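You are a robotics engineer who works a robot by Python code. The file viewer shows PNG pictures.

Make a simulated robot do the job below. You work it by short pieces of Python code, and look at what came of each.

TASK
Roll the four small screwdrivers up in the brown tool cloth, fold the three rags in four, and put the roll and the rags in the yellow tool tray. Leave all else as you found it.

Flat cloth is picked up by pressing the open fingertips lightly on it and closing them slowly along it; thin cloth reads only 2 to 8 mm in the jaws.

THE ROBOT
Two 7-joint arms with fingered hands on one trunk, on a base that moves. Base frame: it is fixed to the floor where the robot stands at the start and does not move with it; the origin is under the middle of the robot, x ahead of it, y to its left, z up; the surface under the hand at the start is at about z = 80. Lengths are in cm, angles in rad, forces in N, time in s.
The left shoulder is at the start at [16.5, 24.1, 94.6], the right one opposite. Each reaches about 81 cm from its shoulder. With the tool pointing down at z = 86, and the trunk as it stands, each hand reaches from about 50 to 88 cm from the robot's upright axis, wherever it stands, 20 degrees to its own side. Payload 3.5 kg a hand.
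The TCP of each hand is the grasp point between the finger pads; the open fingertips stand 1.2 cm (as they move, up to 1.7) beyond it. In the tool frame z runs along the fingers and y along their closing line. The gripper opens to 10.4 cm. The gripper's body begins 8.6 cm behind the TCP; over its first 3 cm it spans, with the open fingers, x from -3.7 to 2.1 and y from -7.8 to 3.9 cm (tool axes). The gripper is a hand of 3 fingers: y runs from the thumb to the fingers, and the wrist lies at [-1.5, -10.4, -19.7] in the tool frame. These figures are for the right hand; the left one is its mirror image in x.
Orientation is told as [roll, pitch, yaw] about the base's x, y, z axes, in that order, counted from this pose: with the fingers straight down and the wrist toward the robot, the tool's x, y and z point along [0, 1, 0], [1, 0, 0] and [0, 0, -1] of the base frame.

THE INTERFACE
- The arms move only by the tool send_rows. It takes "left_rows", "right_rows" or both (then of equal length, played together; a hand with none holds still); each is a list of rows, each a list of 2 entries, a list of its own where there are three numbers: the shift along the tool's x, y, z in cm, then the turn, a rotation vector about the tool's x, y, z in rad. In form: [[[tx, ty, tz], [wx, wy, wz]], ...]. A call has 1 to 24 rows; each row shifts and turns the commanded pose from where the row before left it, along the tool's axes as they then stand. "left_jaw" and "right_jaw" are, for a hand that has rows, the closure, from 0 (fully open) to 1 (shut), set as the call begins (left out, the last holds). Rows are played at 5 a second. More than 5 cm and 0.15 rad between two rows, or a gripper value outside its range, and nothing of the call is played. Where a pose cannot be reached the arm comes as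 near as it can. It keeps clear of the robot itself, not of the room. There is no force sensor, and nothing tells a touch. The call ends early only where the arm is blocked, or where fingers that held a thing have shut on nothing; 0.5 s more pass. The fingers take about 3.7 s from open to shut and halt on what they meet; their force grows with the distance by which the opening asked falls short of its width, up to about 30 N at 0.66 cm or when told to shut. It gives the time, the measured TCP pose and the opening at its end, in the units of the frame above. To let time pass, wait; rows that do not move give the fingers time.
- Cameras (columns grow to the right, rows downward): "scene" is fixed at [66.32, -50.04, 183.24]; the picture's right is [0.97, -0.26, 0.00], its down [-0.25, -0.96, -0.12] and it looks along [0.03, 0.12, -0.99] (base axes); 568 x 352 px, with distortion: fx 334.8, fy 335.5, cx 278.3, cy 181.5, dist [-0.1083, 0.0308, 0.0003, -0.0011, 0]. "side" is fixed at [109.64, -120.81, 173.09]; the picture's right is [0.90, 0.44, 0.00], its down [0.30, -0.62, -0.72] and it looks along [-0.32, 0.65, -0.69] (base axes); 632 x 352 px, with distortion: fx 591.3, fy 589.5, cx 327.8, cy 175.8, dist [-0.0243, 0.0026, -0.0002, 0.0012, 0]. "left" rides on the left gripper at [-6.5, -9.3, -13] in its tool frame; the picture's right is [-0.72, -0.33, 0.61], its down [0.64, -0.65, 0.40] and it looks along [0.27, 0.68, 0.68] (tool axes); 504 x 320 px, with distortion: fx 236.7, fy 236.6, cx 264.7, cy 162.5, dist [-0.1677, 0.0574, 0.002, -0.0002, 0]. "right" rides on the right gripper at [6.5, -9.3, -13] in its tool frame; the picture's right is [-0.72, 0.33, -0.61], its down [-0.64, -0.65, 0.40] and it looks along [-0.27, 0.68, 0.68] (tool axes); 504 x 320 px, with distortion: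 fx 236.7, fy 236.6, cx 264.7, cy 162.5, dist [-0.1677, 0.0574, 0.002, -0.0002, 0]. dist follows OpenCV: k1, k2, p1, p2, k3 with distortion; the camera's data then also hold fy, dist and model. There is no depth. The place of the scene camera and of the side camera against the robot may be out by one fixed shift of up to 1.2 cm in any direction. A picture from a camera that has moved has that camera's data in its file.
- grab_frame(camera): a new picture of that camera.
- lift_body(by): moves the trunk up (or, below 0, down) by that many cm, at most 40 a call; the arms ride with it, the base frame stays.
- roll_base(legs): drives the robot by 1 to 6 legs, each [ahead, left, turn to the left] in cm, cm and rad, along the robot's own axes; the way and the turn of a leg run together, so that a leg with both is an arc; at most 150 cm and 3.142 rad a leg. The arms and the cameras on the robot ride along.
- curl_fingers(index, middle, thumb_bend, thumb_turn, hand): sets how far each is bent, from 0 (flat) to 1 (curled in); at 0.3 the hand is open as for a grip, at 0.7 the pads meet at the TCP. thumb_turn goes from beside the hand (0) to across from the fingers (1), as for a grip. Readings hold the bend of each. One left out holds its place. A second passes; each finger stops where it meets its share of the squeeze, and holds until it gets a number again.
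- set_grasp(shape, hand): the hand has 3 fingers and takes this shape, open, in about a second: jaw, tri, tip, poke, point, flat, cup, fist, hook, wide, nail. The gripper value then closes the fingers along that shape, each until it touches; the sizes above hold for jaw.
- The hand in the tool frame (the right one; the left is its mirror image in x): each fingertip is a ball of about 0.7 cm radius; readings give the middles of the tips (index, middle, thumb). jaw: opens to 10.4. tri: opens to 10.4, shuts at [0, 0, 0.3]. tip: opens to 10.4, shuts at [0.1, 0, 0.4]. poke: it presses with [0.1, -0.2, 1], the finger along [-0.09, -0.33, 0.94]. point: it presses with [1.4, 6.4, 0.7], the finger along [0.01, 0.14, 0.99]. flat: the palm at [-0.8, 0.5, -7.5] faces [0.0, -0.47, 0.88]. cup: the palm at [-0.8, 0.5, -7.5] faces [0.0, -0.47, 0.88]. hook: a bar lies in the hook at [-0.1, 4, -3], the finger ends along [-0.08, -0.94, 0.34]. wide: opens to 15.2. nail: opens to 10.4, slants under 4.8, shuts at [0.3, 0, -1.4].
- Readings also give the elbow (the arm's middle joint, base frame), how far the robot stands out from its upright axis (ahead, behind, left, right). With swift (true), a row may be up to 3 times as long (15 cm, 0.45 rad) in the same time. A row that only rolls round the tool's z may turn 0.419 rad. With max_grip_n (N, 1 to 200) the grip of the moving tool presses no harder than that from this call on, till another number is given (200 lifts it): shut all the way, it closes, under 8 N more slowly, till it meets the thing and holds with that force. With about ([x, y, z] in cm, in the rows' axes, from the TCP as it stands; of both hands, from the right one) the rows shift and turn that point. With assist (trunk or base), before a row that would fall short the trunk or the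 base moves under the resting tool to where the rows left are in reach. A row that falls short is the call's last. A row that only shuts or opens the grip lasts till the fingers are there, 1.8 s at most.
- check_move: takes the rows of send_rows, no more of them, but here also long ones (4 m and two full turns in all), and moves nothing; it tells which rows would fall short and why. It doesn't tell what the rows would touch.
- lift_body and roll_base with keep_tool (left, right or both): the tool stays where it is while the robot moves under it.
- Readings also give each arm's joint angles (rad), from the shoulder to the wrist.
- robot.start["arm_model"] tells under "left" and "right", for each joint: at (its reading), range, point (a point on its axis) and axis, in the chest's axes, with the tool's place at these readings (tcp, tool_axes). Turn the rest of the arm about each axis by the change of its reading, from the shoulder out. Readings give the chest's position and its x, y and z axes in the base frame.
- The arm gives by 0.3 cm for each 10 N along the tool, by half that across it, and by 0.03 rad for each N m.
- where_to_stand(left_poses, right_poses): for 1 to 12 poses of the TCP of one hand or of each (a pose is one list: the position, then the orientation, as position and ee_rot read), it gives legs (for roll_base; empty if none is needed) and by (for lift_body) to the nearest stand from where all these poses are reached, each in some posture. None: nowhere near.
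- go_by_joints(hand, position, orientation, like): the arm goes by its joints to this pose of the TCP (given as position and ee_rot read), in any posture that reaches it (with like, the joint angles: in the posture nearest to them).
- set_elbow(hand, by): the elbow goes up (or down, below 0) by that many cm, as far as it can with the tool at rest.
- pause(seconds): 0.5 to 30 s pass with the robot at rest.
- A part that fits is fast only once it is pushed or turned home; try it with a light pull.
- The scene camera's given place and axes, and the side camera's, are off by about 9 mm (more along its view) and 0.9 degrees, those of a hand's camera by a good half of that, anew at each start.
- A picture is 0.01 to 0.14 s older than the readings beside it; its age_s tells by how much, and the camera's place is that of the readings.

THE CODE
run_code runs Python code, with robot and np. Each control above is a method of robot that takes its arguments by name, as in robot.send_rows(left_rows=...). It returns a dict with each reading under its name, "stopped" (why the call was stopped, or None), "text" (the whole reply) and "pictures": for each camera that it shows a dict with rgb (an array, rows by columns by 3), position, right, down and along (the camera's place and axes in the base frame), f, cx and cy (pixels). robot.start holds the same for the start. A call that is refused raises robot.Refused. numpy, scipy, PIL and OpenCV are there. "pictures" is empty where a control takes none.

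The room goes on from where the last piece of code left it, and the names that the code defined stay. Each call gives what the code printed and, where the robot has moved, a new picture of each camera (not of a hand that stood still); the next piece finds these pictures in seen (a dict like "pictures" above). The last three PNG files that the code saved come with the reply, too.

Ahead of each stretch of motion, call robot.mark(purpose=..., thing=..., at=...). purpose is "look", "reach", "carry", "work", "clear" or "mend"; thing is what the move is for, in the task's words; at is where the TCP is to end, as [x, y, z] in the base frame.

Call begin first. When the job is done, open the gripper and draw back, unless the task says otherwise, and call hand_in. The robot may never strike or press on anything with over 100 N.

Request:
begin()

```text
The code runs in /workdir/runs/start0.
time: 0.0
left_position: [55.4, 0.86, 89.86]
left_ee_rot: [0.002, 0.0, -0.002]
left_grip_width: 10.38
left_shape: jaw
left_bend: [0.3, 0.3, 0.3, 0.97]
left_fingertips: [[-0.72, 5.79, 0.24], [1.08, 5.83, 0.45], [0.06, -5.93, 0.28]]
left_joint angles: [2.353, 0.293, -1.442, 1.883, 1.326, -1.696, 1.555]
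left_elbow: [44.1, 30.0, 105.5]
right_position: [44.18, -37.07, 102.94]
right_ee_rot: [0.0, -0.002, -0.002]
right_grip_width: 10.35
right_shape: jaw
right_bend: [0.3, 0.3, 0.3, 0.97]
right_fingertips: [[0.59, 5.75, 0.33], [-1.12, 5.93, 0.42], [0.0, -5.94, 0.22]]
right_joint angles: [0.686, 1.892, 0.611, 2.012, -1.213, 1.628, -2.534]
right_elbow: [15.8, -52.1, 105.9]
trunk travel left (down, up): [-4.8, 70.6]
robot x, y, heading: [0.38, 0.15, 0.001]
stands out: [63.0, 24.0, 36.0, 60.0]
chest position: [14.67, -0.0, 95.42]
chest axes: [[0.9132, 0.0, -0.4075], [0.0, 1.0, 0.0], [0.4075, 0.0, 0.9132]]
at 0 s; pictures: scene, right, left, side
```

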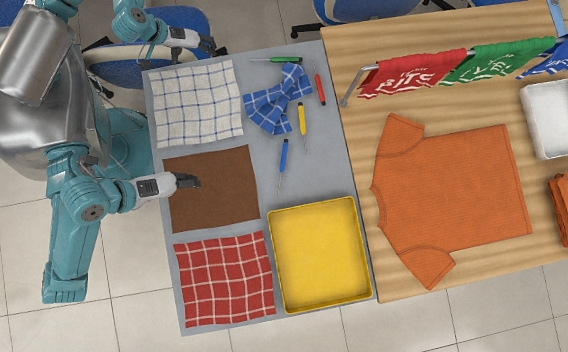

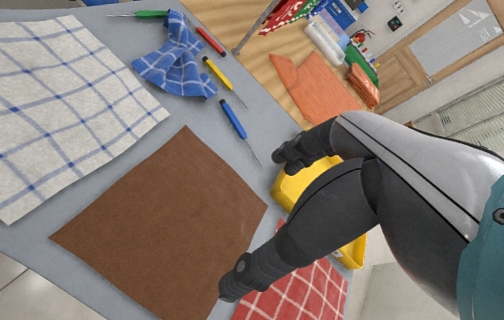

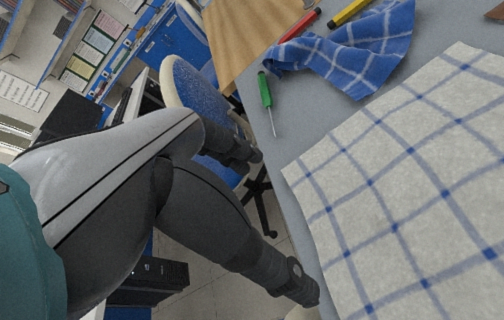

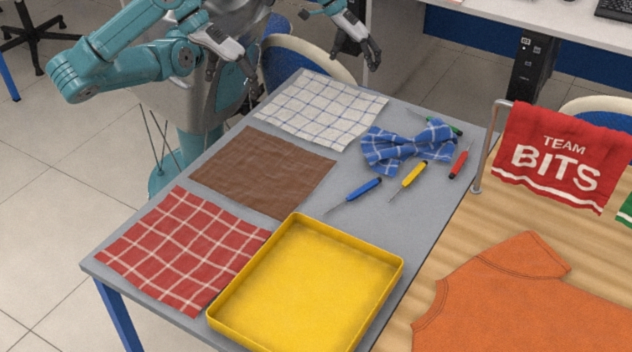

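```python
import cv2, numpy as np
from PIL import Image
print(robot.start.keys())
P=robot.start['pictures']
for k,v in P.items():
    print(k,{a:b for a,b in v.items() if a!='rgb'})
def save(name,rgb,s=3,box=None):
    if box: rgb=rgb[box[1]:box[3],box[0]:box[2]]
    Image.fromarray(rgb).resize((int(rgb.shape[1]*s),int(rgb.shape[0]*s)),Image.BICUBIC).save(name)
save('a.png',P['scene']['rgb'],4,(120,20,400,352))
save('b.png',P['side']['rgb'],3,(60,40,520,352))
save('c.png',P['right']['rgb'],3)
print(robot.start['arm_model'])
print(robot.start['text'])
```

```text
dict_keys(['stopped', 'text', 'time', 'left_position', 'left_ee_rot', 'left_grip_width', 'left_shape', 'left_bend', 'left_fingertips', 'left_joint angles', 'left_elbow', 'right_position', 'right_ee_rot', 'right_grip_width', 'right_shape', 'right_bend', 'right_fingertips', 'right_joint angles', 'right_elbow', 'trunk travel left (down, up)', 'robot x, y, heading', 'stands out', 'chest position', 'chest axes', 'pictures', 'arm_model'])
scene {'position': array([ 66.32, -50.04, 183.24]), 'right': array([ 0.9666, -0.2563,  0.    ]), 'down': array([-0.2544, -0.9594, -0.122 ]), 'along': array([ 0.0313,  0.1179, -0.9925]), 'f': 334.8, 'cx': 278.3, 'cy': 181.5, 'fy': 335.5, 'dist': array([-0.1083,  0.0308,  0.0003, -0.0011,  0.    ]), 'model': 'radial', 'age_s': 0.102}
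right {'position': array([ 34.88, -30.61, 115.94]), 'right': array([ 0.3232, -0.7195,  0.6147]), 'down': array([-0.6536, -0.6394, -0.4049]), 'along': array([ 0.6844, -0.2709, -0.6769]), 'f': 236.7, 'cx': 264.7, 'cy': 162.5, 'fy': 236.6, 'dist': array([-0.1677,  0.0574,  0.002 , -0.0002,  0.    ]), 'model': 'radial', 'age_s': 0.046}
left {'position': array([ 46.05,  -5.71, 102.86]), 'right': array([-0.3282, -0.7178, -0.6141]), 'down': array([-0.6513,  0.6428, -0.4033]), 'along': array([ 0.6842,  0.2677, -0.6785]), 'f': 236.7, 'cx': 264.7, 'cy': 162.5, 'fy': 236.6, 'dist': array([-0.1677,  0.0574,  0.002 , -0.0002,  0.    ]), 'model': 'radial', 'age_s': 0.027}
side {'position': array([ 109.64, -120.81,  173.09]), 'right': array([0.8989, 0.4381, 0.    ]), 'down': array([ 0.304 , -0.6237, -0.7202]), 'along': array([-0.3155,  0.6474, -0.6938]), 'f': 591.3, 'cx': 327.8, 'cy': 175.8, 'fy': 589.5, 'dist': array([-0.0243,  0.0026, -0.0002,  0.0012,  0.    ]), 'model': 'radial', 'age_s': 0.111}
{'left': {'at': [2.35305, 0.29252, -1.44077, 1.88373, 1.3261, -1.69629, 1.55579], 'range': [[-1.15192, 2.96706], [-0.40143, 2.56563], [-2.56563, 2.56563], [0.03491, 2.51327], [-2.86234, 2.86234], [-2.00713, 2.00713], [-3.00197, 3.00197]], 'point': [[2.0, 17.35, 0.0], [2.0, 24.05, 0.0], [8.15, 26.66, 6.11], [22.81, 30.02, 21.2], [23.84, 21.13, 23.94], [21.89, 2.35, 25.29], [26.7, 2.35, 22.62]], 'axis': [[0.0, -1.0, 0.0], [-0.7048, 0.0, 0.7094], [-0.6792, -0.2883, -0.6749], [0.7254, -0.1241, -0.677], [0.1031, 0.9921, -0.0714], [-0.4845, -0.0126, -0.8747], [-0.8748, -0.0005, 0.4845]], 'slides': [False, False, False, False, False, False, False], 'tcp': [39.46, 0.86, 11.52], 'tool_axes': [[0.0008, 1.0, 0.0023], [0.9134, -0.0017, 0.407], [0.407, 0.0018, -0.9134]]}, 'right': {'at': [0.68679, 1.89194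, 0.61052, 2.01219, -1.21318, 1.62804, -2.53369], 'range': [[-1.15192, 2.96706], [-0.40143, 2.56563], [-2.56563, 2.56563], [0.03491, 2.51327], [-2.86234, 2.86234], [-2.00713, 2.00713], [-3.00197, 3.00197]], 'point': [[2.0, -17.35, 0.0], [2.0, -24.05, 0.0], [0.19, -32.64, 2.21], [-3.21, -52.15, 10.06], [-0.29, -49.32, 18.5], [6.28, -38.55, 32.61], [11.09, -38.56, 29.96]], 'axis': [[0.0, -1.0, 0.0], [-0.7733, 0.0, -0.634], [-0.2002, -0.9489, 0.2442], [-0.9363, 0.2587, 0.2377], [0.3466, 0.5691, 0.7457], [-0.2738, 0.8217, -0.4998], [0.8759, -0.0016, -0.4825]], 'slides': [False, False, False, False, False, False, False], 'tcp': [23.88, -37.07, 18.89], 'tool_axes': [[0.0021, 1.0, 0.0005], [0.9125, -0.0021, 0.4092], [0.4092, -0.0004, -0.9125]]}}
time: 0.0
left_position: [55.4, 0.86, 89.86]
left_ee_rot: [0.002, 0.0, -0.002]
left_grip_width: 10.38
left_shape: jaw
left_bend: [0.3, 0.3, 0.3, 0.97]
left_fingertips: [[-0.72, 5.79, 0.24], [1.08, 5.83, 0.45], [0.06, -5.93, 0.28]]
left_joint angles: [2.353, 0.293, -1.442, 1.883, 1.326, -1.696, 1.555]
left_elbow: [44.1, 30.0, 105.5]
right_position: [44.18, -37.07, 102.94]
right_ee_rot: [0.0, -0.002, -0.002]
right_grip_width: 10.35
right_shape: jaw
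right_bend: [0.3, 0.3, 0.3, 0.97]
right_fingertips: [[0.59, 5.75, 0.33], [-1.12, 5.93, 0.42], [0.0, -5.94, 0.22]]
right_joint angles: [0.686, 1.892, 0.611, 2.012, -1.213, 1.628, -2.534]
right_elbow: [15.8, -52.1, 105.9]
trunk travel left (down, up): [-4.8, 70.6]
robot x, y, heading: [0.38, 0.15, 0.001]
stands out: [63.0, 24.0, 36.0, 60.0]
chest position: [14.67, -0.0, 95.42]
chest axes: [[0.9132, 0.0, -0.4075], [0.0, 1.0, 0.0], [0.4075, 0.0, 0.9132]]
at 0 s; pictures: a.png, b.png, c.png
```

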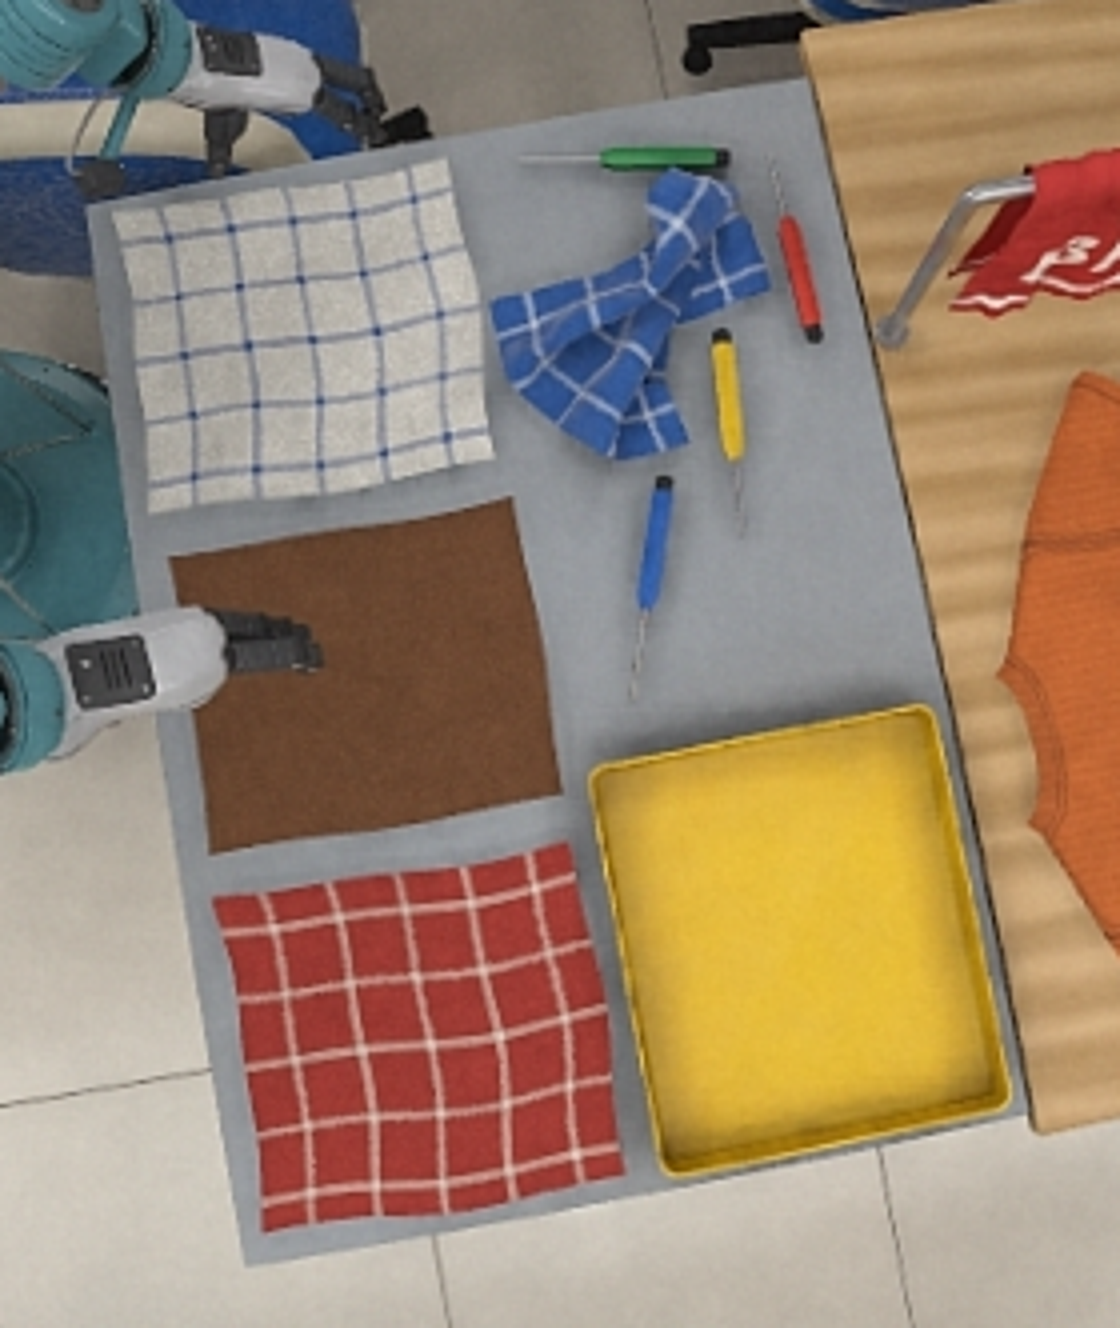

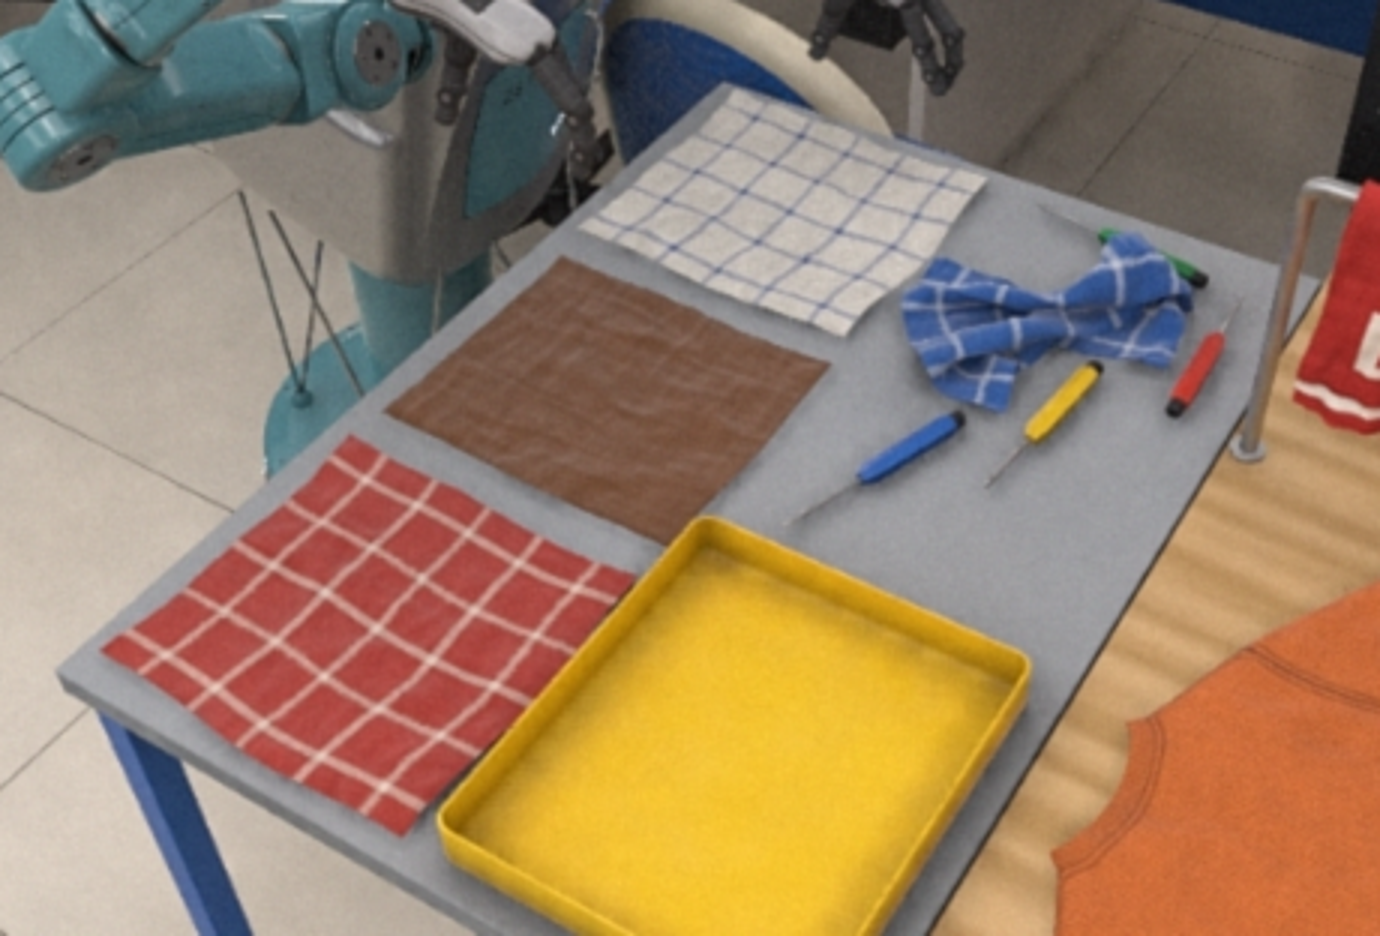

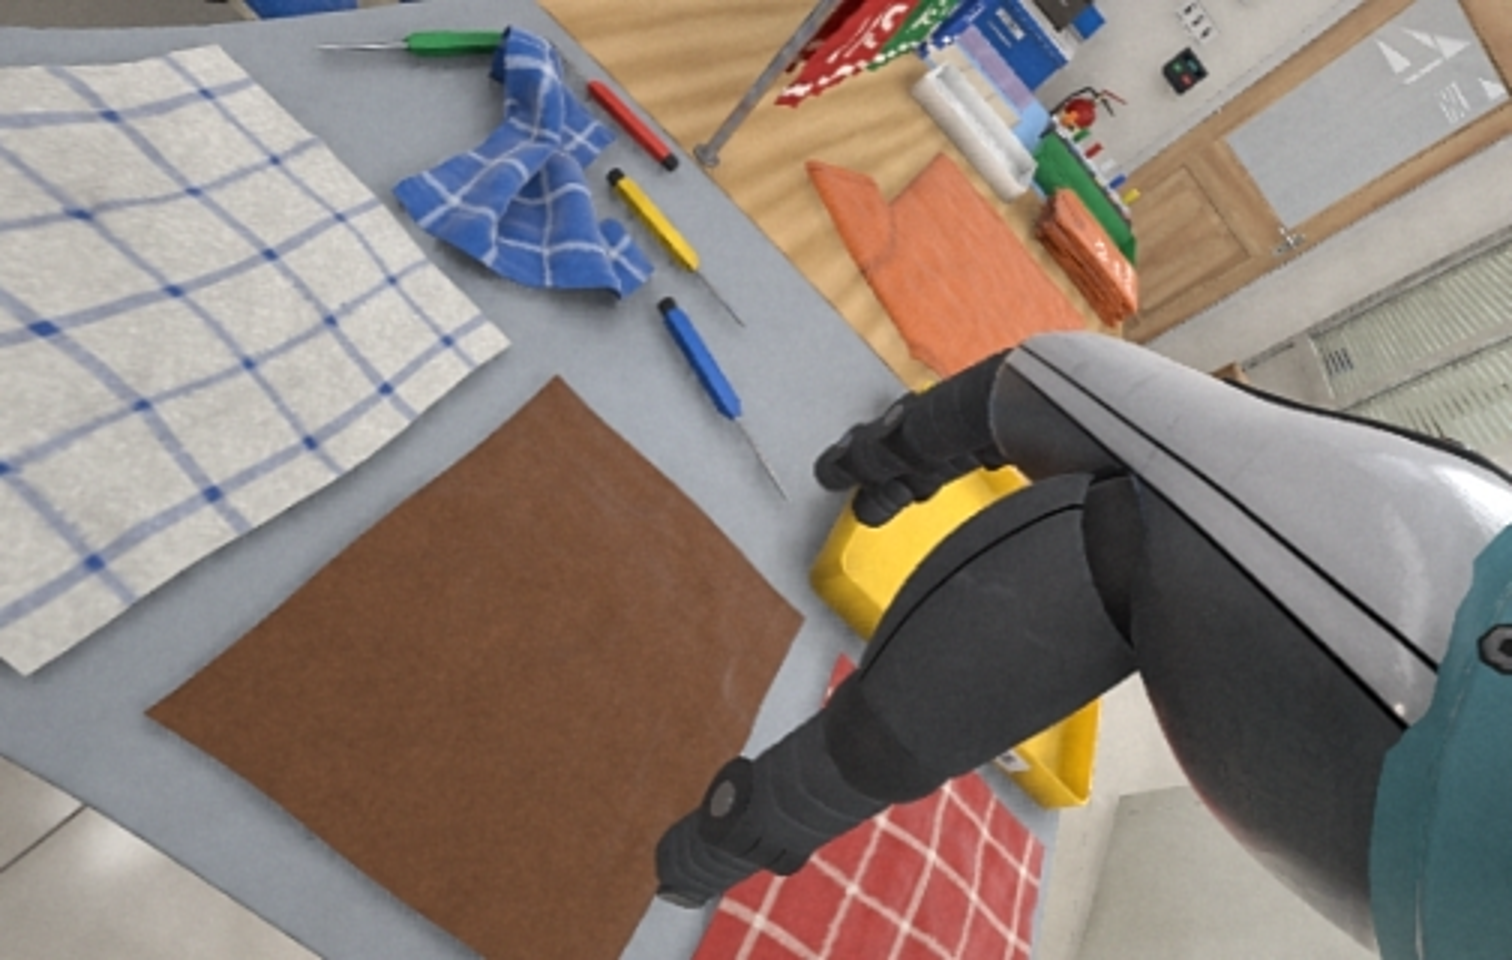

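```python
from scipy.spatial.transform import Rotation as Rot
def camK(c): return np.array([[c['f'],0,c['cx']],[0,c.get('fy',c['f']),c['cy']],[0,0,1.]])
def camR(c): return np.array([c['right'],c['down'],c['along']],float)
def ray(c,u,v):
    p=cv2.undistortPointsIter(np.array([[[u,v]]],float),camK(c),np.array(c['dist'],float),None,None,(cv2.TERM_CRITERIA_COUNT|cv2.TERM_CRITERIA_EPS,100,1e-9))[0,0]
    d=camR(c).T@np.array([p[0],p[1],1.]); return np.array(c['position'],float),d/np.linalg.norm(d)
def onz(c,u,v,z):
    o,d=ray(c,u,v); return o+d*(z-o[2])/d[2]
def proj(c,X):
    X=np.asarray(X,float); q=(X-np.array(c['position']))@camR(c).T
    x=q[...,0]/q[...,2]; y=q[...,1]/q[...,2]; k1,k2,p1,p2,k3=c['dist']; r2=x*x+y*y
    f=1+k1*r2+k2*r2*r2+k3*r2**3
    xd=x*f+2*p1*x*y+p2*(r2+2*x*x); yd=y*f+p1*(r2+2*y*y)+2*p2*x*y
    out=np.stack([c['f']*xd+c['cx'],c.get('fy',c['f'])*yd+c['cy']],-1)
    out[(q[...,2]<=0.5)|(r2>3.0)]=-1e4
    return out
def tri(obs):
    A=np.zeros((3,3));b=np.zeros(3);R=[]
    for c,u,v in obs:
        o,d=ray(c,u,v);M=np.eye(3)-np.outer(d,d);A+=M;b+=M@o;R.append((o,M))
    X=np.linalg.solve(A,b);return X,[round(float(np.linalg.norm(M@(X-o))),2) for o,M in R]
def ortho(c,z=80,xr=(20,100),yr=(-95,5),s=10,grid=5):
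    # picture: up = +x, left = +y
    W=int((yr[1]-yr[0])*s);H=int((xr[1]-xr[0])*s)
    Y,X=np.meshgrid(yr[1]-(np.arange(W)+.5)/s,xr[1]-(np.arange(H)+.5)/s)
    uv=proj(c,np.stack([X,Y,np.full_like(X,z)],-1)).astype(np.float32)
    im=cv2.remap(c['rgb'],uv[...,0],uv[...,1],cv2.INTER_CUBIC)
    im=np.ascontiguousarray(im)
    if grid:
        ov=im.copy()
        for x in range(int(np.ceil(xr[0]/grid))*grid,int(xr[1])+1,grid):
            r=int((xr[1]-x)*s);cv2.line(ov,(0,r),(W,r),(0,255,255),1)
        for y in range(int(np.ceil(yr[0]/grid))*grid,int(yr[1])+1,grid):
            r=int((yr[1]-y)*s);cv2.line(ov,(r,0),(r,H),(0,255,255),1)
        im=cv2.addWeighted(ov,.3,im,.7,0)
        for x in range(int(np.ceil(xr[0]/grid))*grid,int(xr[1])+1,grid):
            cv2.putText(im,str(x),(2,int((xr[1]-x)*s)+4),0,.42,(255,0,255),1,cv2.LINE_AA)
        for y in range(int(np.ceil(yr[0]/grid))*grid,int(yr[1])+1,grid):
            cv2.putText(im,str(y),(int((yr[1]-y)*s)-12,12),0,.42,(255,0,255),1,cv2.LINE_AA)
    return im
def sv(n,im): Image.fromarray(im).save(n)
sv('a.png',ortho(P['scene'],s=12));sv('b.png',ortho(P['side'],s=12));sv('c.png',ortho(P['right'],s=12))
```

```text
at 0 s; pictures: a.png, b.png, c.png
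```

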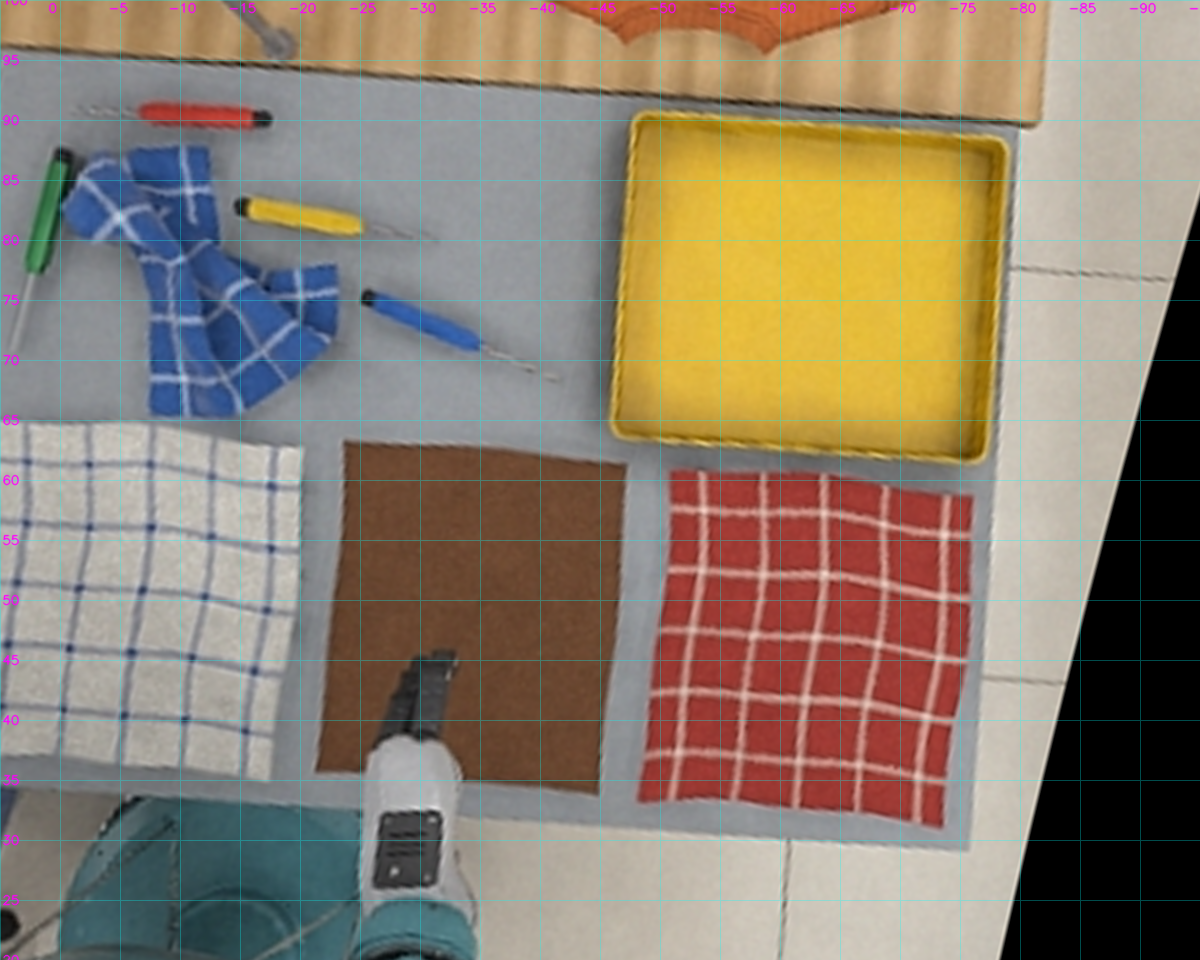

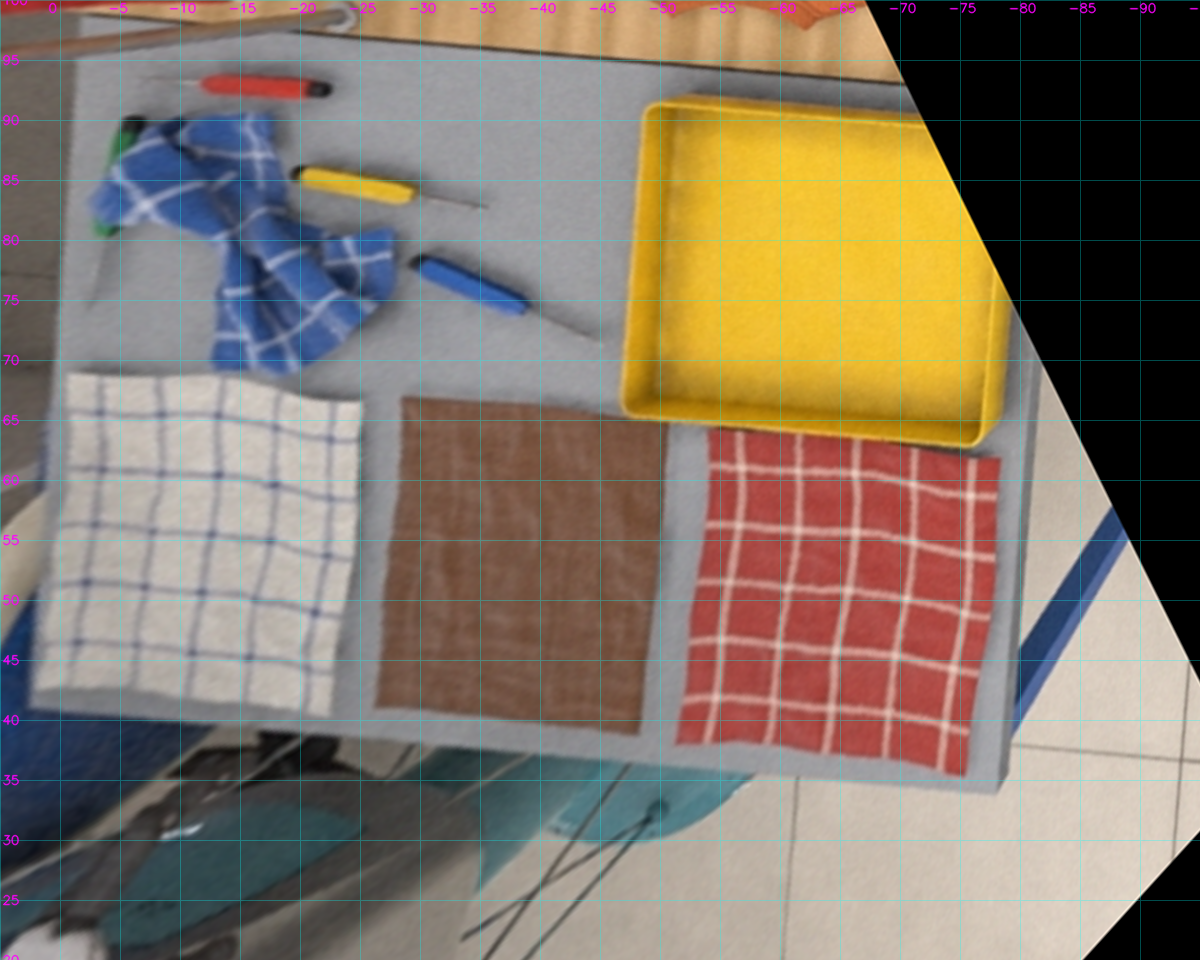

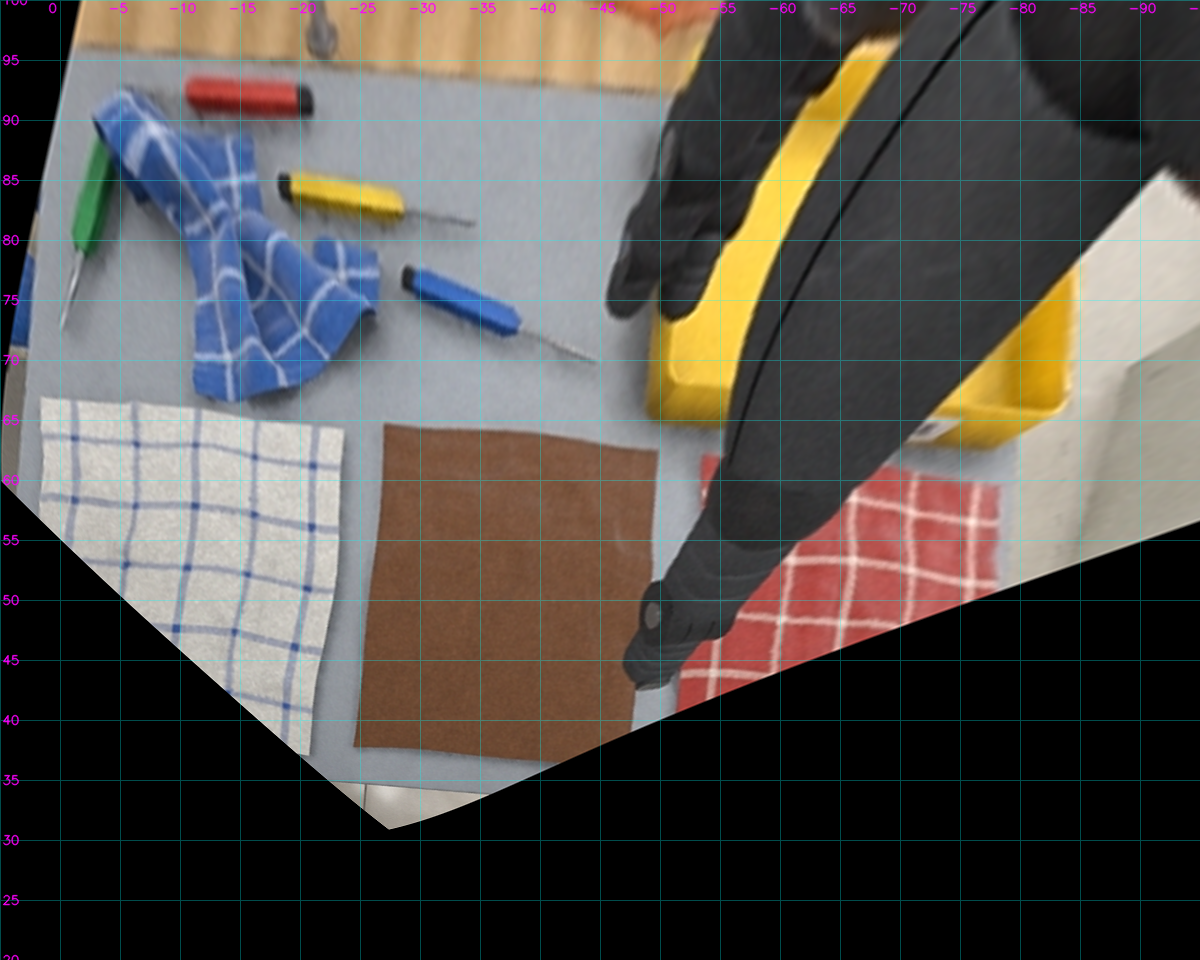

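```python
sv('a.png',ortho(P['left'],s=12,yr=(-45,15),xr=(30,100)))
def mark_tips(r,cam,hand,s=4):
    c=r['pictures'][cam] if 'pictures' in r else None
def Rtool(rot):
    R0=np.array([[0,1,0],[1,0,0],[0,0,-1.]]).T
    return Rot.from_euler('xyz',rot).as_matrix()@R0
def tips(r,h):
    R=Rtool(r[h+'_ee_rot']);return np.array(r[h+'_position'])+np.array(r[h+'_fingertips'])@R.T
S=robot.start
def drawpts(c,X,s=3,box=None,rad=None):
    im=c['rgb'];x0=y0=0
    if box: im=im[box[1]:box[3],box[0]:box[2]];x0,y0=box[:2]
    im=cv2.resize(im,None,fx=s,fy=s,interpolation=cv2.INTER_CUBIC)
    X=np.array(X,float).reshape(-1,3)
    for p,x in zip(proj(c,X),X):
        rr=3 if rad is None else int(rad*c['f']/np.linalg.norm(x-c['position'])*s)
        cv2.circle(im,(int((p[0]-x0+.5)*s),int((p[1]-y0+.5)*s)),rr,(255,0,255),1,cv2.LINE_AA)
    return im
T=np.vstack([tips(S,'left'),tips(S,'right')])
sv('b.png',np.vstack([drawpts(P['scene'],T,6,(130,0,330,70),.7),drawpts(P['scene'],T,6,(130,150,330,210),.7),drawpts(P['side'],T,6,(195,20,395,110),.7)]))
sv('c.png',np.vstack([drawpts(P['left'],T,3,(100,100,400,320),.7),drawpts(P['right'],T,3,(100,100,400,320),.7)]))
```

```text
at 0 s; pictures: a.png, b.png, c.png
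```

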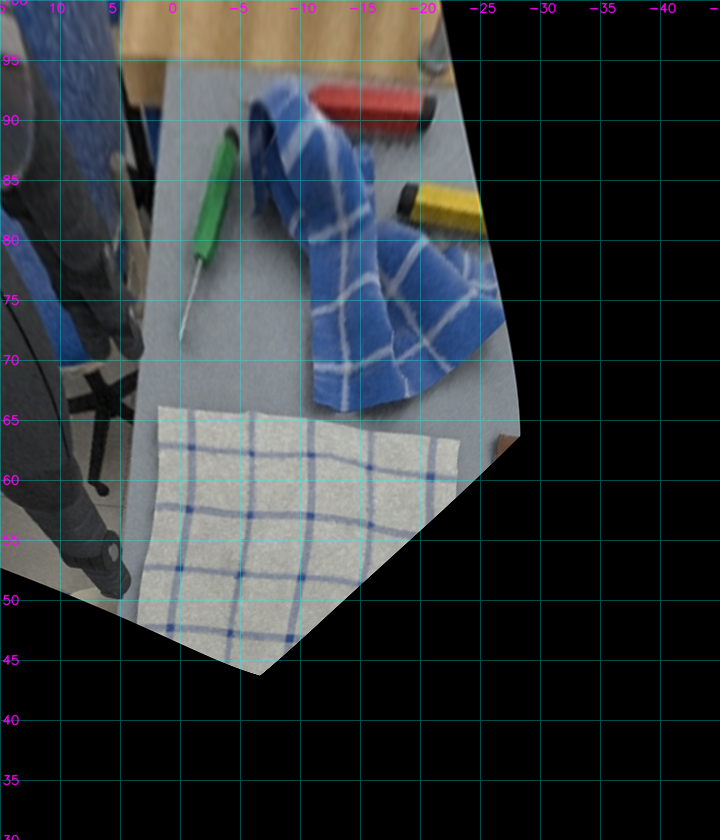

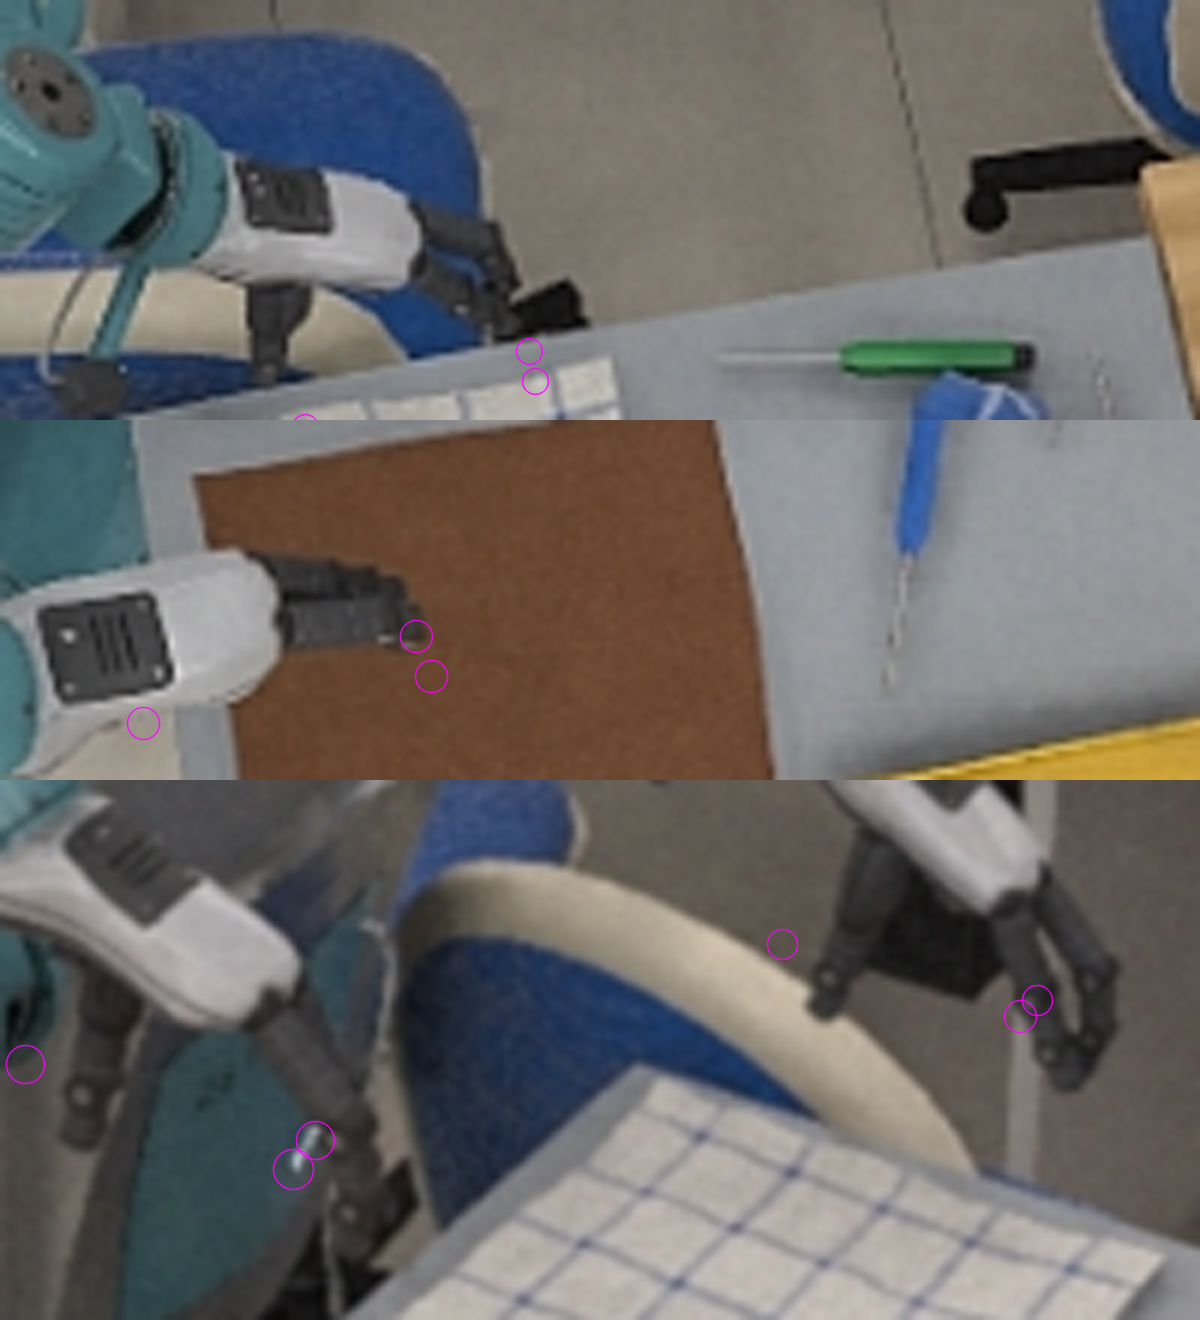

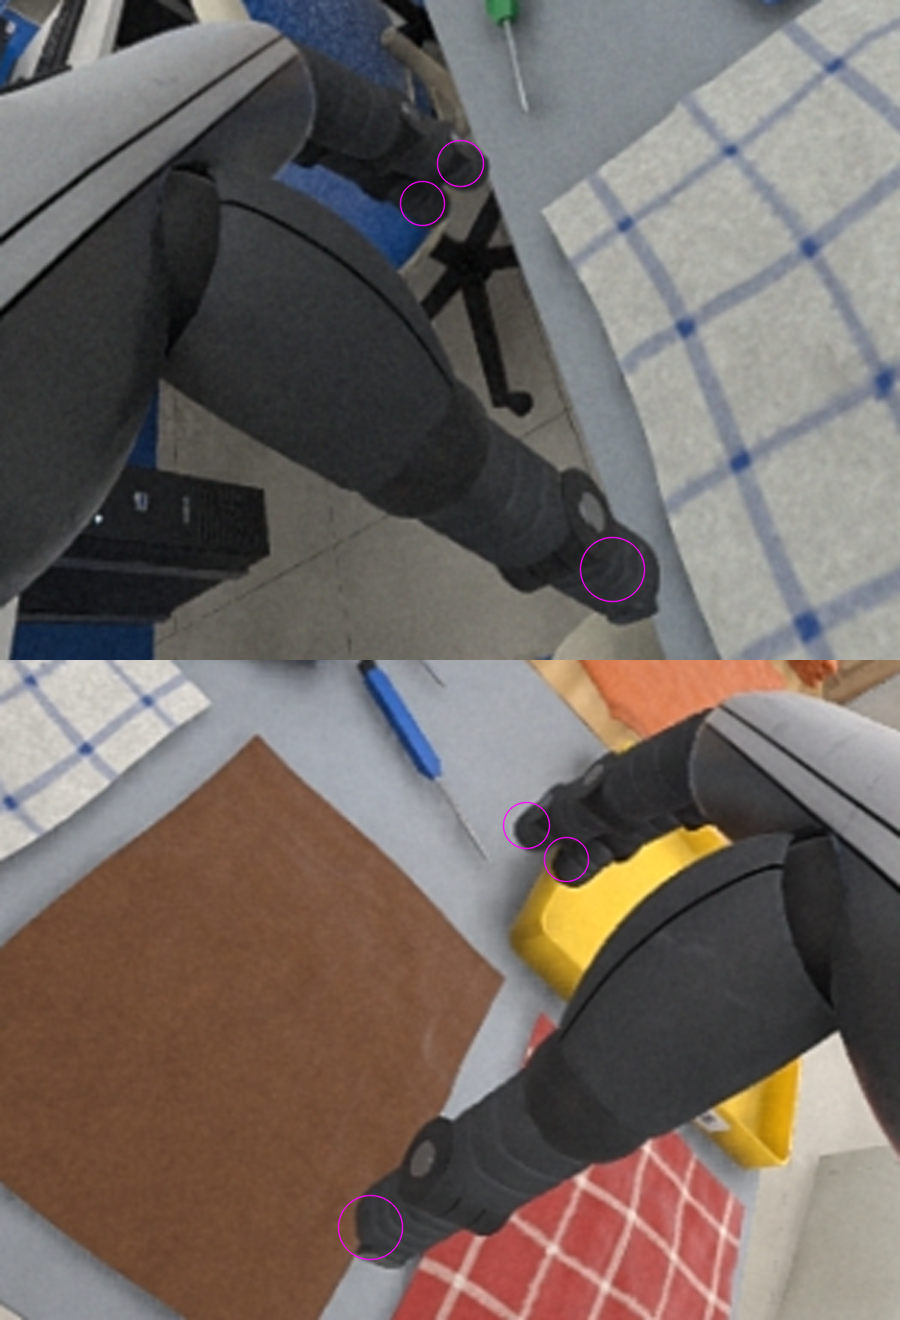

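```python
from scipy.optimize import least_squares
def o2px(c,u,v,z=80,xr=(20,100),yr=(-95,5),s=12):
    return proj(c,np.array([[xr[1]-(v+.5)/s,yr[1]-(u+.5)/s,z]]))[0]
OBS=[]  # (camname, camdict, landmark, uv)
def addo(name,c,d,**k):
    for l,(u,v) in d.items(): OBS.append((name,c,l,o2px(c,u,v,**k)))
def grid(cols):
    d={}
    for j,col in cols.items():
        for i,p in enumerate(col): d['w%d%d'%(i,j)]=p
    return d
addo('scene',P['scene'],{'wfr':(302,447),'wnr':(270,780),'bfl':(345,441),'bfr':(627,465),'bnl':(316,772),'bnr':(600,794),'rfl':(670,471),'rfr':(973,496),'rnl':(638,801),'rnr':(943,828),
 **grid({4:[(272,486),(271,548),(267,610),(254,671),(245,731)],3:[(212,476),(211,536),(205,597),(192,658),(185,720)],2:[(152,465),(151,527),(143,590),(131,652),(124,715)],1:[(89,464),(90,528),(79,588),(69,649),(63,710)]})})
addo('side',P['side'],{'wfr':(362,402),'wnr':(329,716),'wfl':(68,374),'bfl':(403,397),'bnl':(375,707),'bnr':(640,735),'rfr':(1001,459),'rnl':(675,744),'rnr':(966,776),
 **grid({4:[(331,437),(331,497),(327,555),(315,611),(306,668)],3:[(276,424),(275,485),(269,541),(257,598),(248,658)],2:[(218,414),(217,474),(211,534),(199,592),(191,652)]})})
addo('right',P['right'],{'wfr':(344,429),'wnr':(309,755),'wfl':(41,398),'bfl':(384,424),'bfr':(658,451),'bnl':(354,746),'rfl':(701,455),'rfr':(999,487),
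 **grid({4:[(313,465),(312,527),(307,588),(295,647),(286,706)],3:[(256,456),(255,514),(247,574),(235,632),(229,692)],2:[(195,444),(195,506),(187,568),(176,628)],1:[(137,444),(135,506),(126,565)],0:[(75,438),(75,499)]})})
addo('left',P['left'],{'wfl':(158,406),'wfr':(460,440),**grid({0:[(191,447),(190,509),(179,568),(170,628)],1:[(251,454),(250,515),(240,574),(230,633)],2:[(311,455),(311,516),(301,578),(290,638)],3:[(370,468),(370,524)],4:[(431,477)]})},xr=(30,100),yr=(-45,15))
TL=tips(S,'left');TR=tips(S,'right')
KNOWN=[('side',P['side'],TL[2],(332.0,56.7),1.5),('side',P['side'],TR[2],(207.8,77.8),1.5),('side',P['side'],TL[:2].mean(0),(372.5,68.2),2),('side',P['side'],TR[:2].mean(0),(252.8,97),2),('scene',P['scene'],TL[2],(173.7,62),1.5)]
CN=['scene','side','left','right']
CAL={n:np.zeros(6) for n in CN}
def fix(c,n,p=None):
    p=CAL[n] if p is None else p
    R=camR(c);d=dict(c);d['position']=np.array(c['position'])+R.T@p[:3]
    R2=Rot.from_rotvec(p[3:]).as_matrix()@R
    d['right'],d['down'],d['along']=R2;return d
def BA(verbose=True,extra=None):
    global ZT,LM
    names=sorted({o[2] for o in OBS});ix={l:i for i,l in enumerate(names)}
    X0=np.zeros((len(names),3))
    for n,c,l,uv in OBS: X0[ix[l]]=onz(fix(c,n),*uv,80)
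    groups={}
    for n,c,l,uv in OBS: groups.setdefault(id(c),[n,c,[],[]]);groups[id(c)][2].append(ix[l]);groups[id(c)][3].append(uv)
    flat=np.array([not l.startswith('_') for l in names])
    def res(x):
        cp={n:x[6*i:6*i+6] for i,n in enumerate(CN)};zt=x[24];X=x[25:].reshape(-1,3);r=[]
        for n,c,ii,uv in groups.values(): r.append(((proj(fix(c,n,cp[n]),X[ii])-np.array(uv))/0.7).ravel())
        for n,c,Xk,uv,sg in KNOWN: r.append((proj(fix(c,n,cp[n]),Xk[None])[0]-uv)/sg)
        for n in CN:
            sp,sr=(1.0,0.011) if n in('scene','side') else (0.33,0.0055)
            r.append(cp[n][:3]/sp);r.append(cp[n][3:]/sr)
        r.append([(zt-80.2)/0.7]);r.append((X[flat,2]-zt)/0.15)
        return np.concatenate(r)
    x0=np.concatenate([CAL[n] for n in CN]+[[80.2],X0.ravel()])
    s=least_squares(res,x0,loss='soft_l1',f_scale=2,x_scale='jac')
    for i,n in enumerate(CN): CAL[n]=s.x[6*i:6*i+6]
    ZT=s.x[24];LM={l:s.x[25:].reshape(-1,3)[ix[l]] for l in names}
    cov=np.linalg.pinv(s.jac.T@s.jac)
    if verbose:
        print('rms',np.sqrt(np.mean(s.fun**2)),'zt',ZT,'+-',cov[24,24]**.5)
        for n in CN: print(n,np.round(CAL[n][:3],2),np.round(np.degrees(CAL[n][3:]),2))
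    return s
np.set_printoptions(precision=2,suppress=True,linewidth=160)
s=BA()
for l in LM:
    if not l[1].isdigit(): print(l,LM[l])
sv('a.png',ortho(fix(P['scene'],'scene'),ZT,s=12,yr=(-85,10),xr=(25,100)));sv('b.png',ortho(fix(P['side'],'side'),ZT,s=12,yr=(-85,10),xr=(25,100)))
```

```text
rms 0.3960195751859652 zt 80.37286161155974 +- 0.25968525617306404
scene [0.16 0.82 2.02] [ 0.73 -0.58 -0.45]
side [-0.65 -1.24 -0.91] [-0.42  0.46  0.01]
left [-0.19 -0.24  0.11] [0.09 0.14 0.38]
right [-0.27 -0.23 -0.51] [0.08 0.2  0.09]
bfl [ 64.03 -26.55  80.35]
bfr [ 61.89 -49.29  80.34]
bnl [ 37.36 -24.05  80.33]
bnr [ 35.27 -46.93  80.38]
rfl [ 61.46 -52.8   80.38]
rfr [ 59.05 -77.62  80.3 ]
rnl [ 34.6  -49.98  80.4 ]
rnr [ 32.08 -74.79  80.4 ]
wfl [66.01  1.75 80.54]
wfr [ 63.61 -23.18  80.39]
wnr [ 36.62 -20.29  80.35]
at 0 s; pictures: a.png, b.png
```

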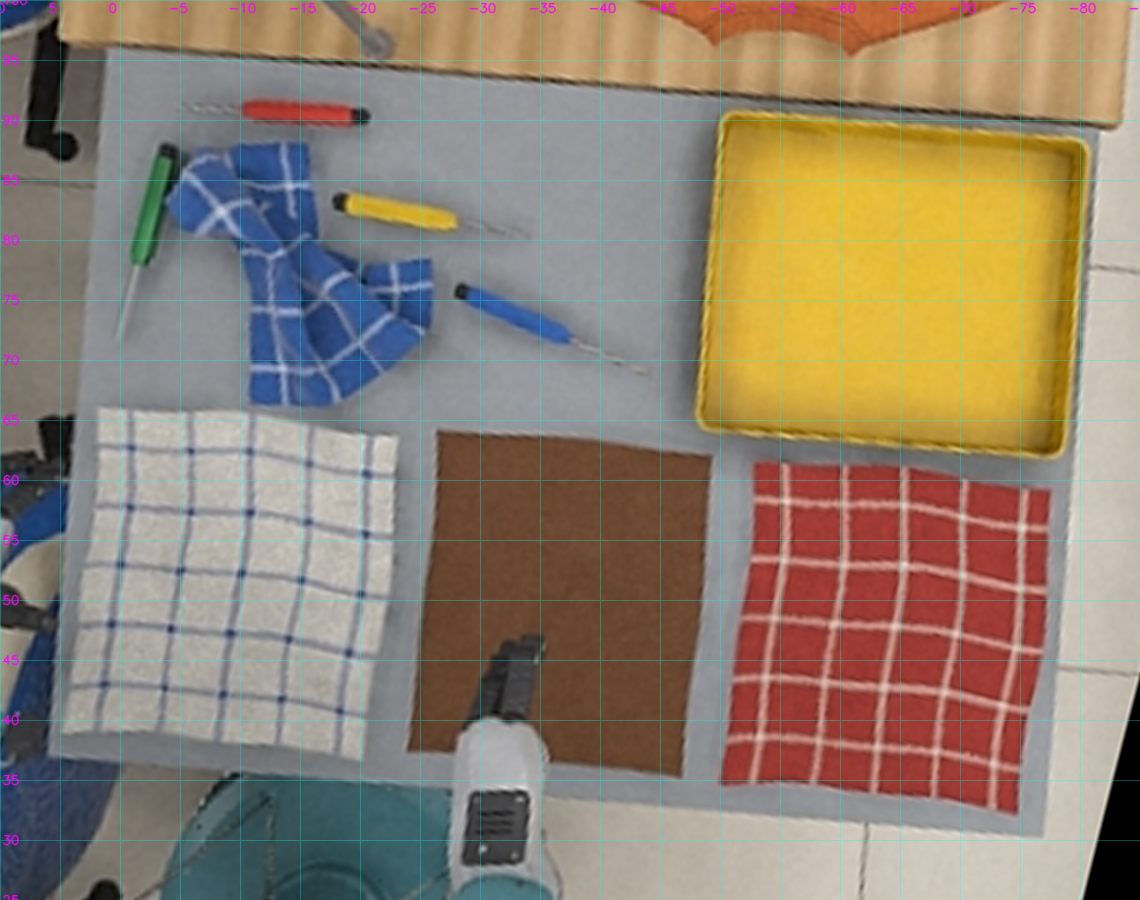

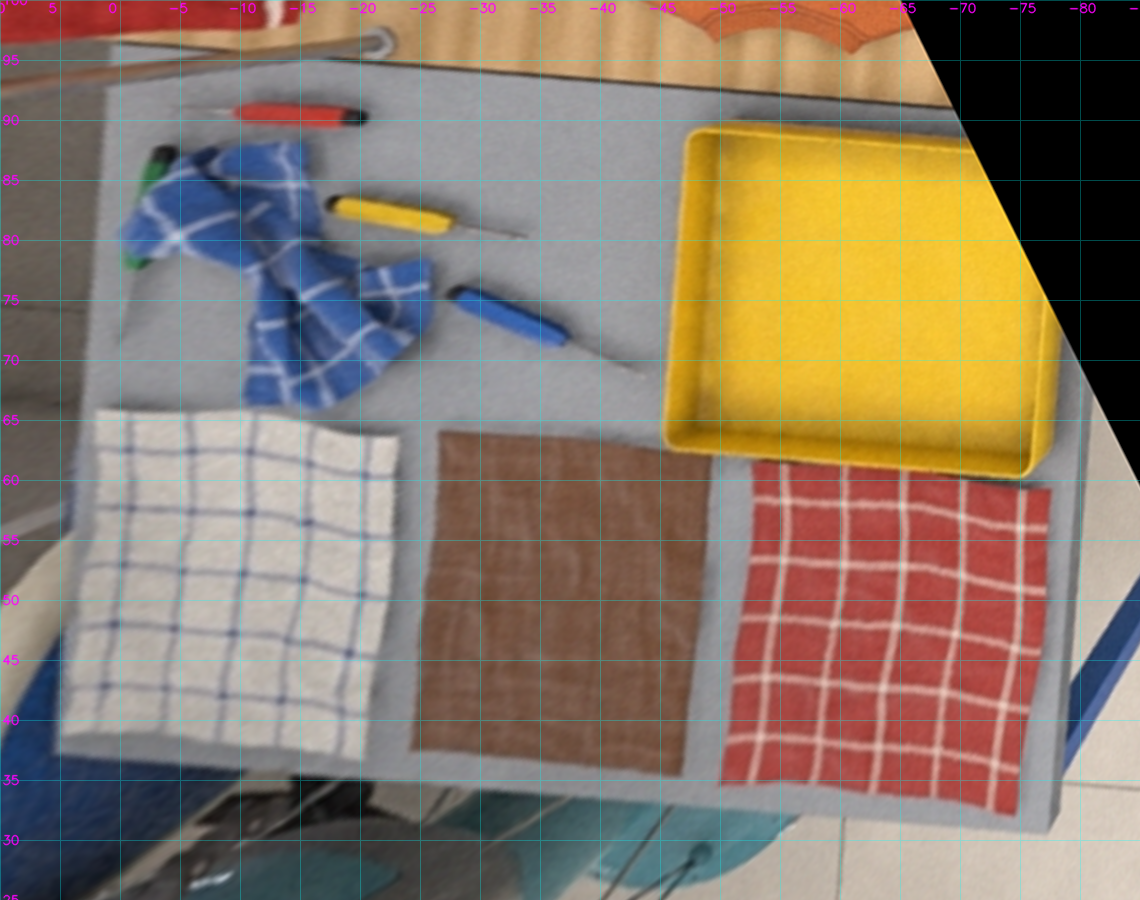

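```python
save('a.png',P['left']['rgb'],6,(245,0,440,145))
save('b.png',P['right']['rgb'],7,(95,0,275,175))
save('c.png',P['side']['rgb'],8,(315,100,485,225))
for name,L,R in [('tools',[[80,-2.5,81,0,0,-1.4],[90.5,-15,81,0,0,0],[46,-32,81,0,0,0]],[[74,-32.7,81,0,0,-0.4],[82,-23,81,0,0,0],[46,-38,81,0,0,0]]),
  ('flap',[[38,-27,81,0,0,0],[52,-28,83,0,0.8,0]],[[37,-44,81,0,0,0],[51,-45,83,0,0.8,0]])]:
    try: print(name,robot.where_to_stand(left_poses=L,right_poses=R))
    except Exception as e: print(e)
```

```text
tools {'stopped': None, 'text': 'legs: None\nby: None', 'legs': None, 'by': None, 'pictures': {}}
flap {'stopped': None, 'text': 'legs: [[7.5, -7.5, 0.0], [0.0, 0.0, -0.524]]\nby: 10.0', 'legs': [[7.5, -7.5, 0.0], [0.0, 0.0, -0.524]], 'by': 10.0, 'pictures': {}}
at 0 s; pictures: scene, side, a.png, b.png, c.png
```

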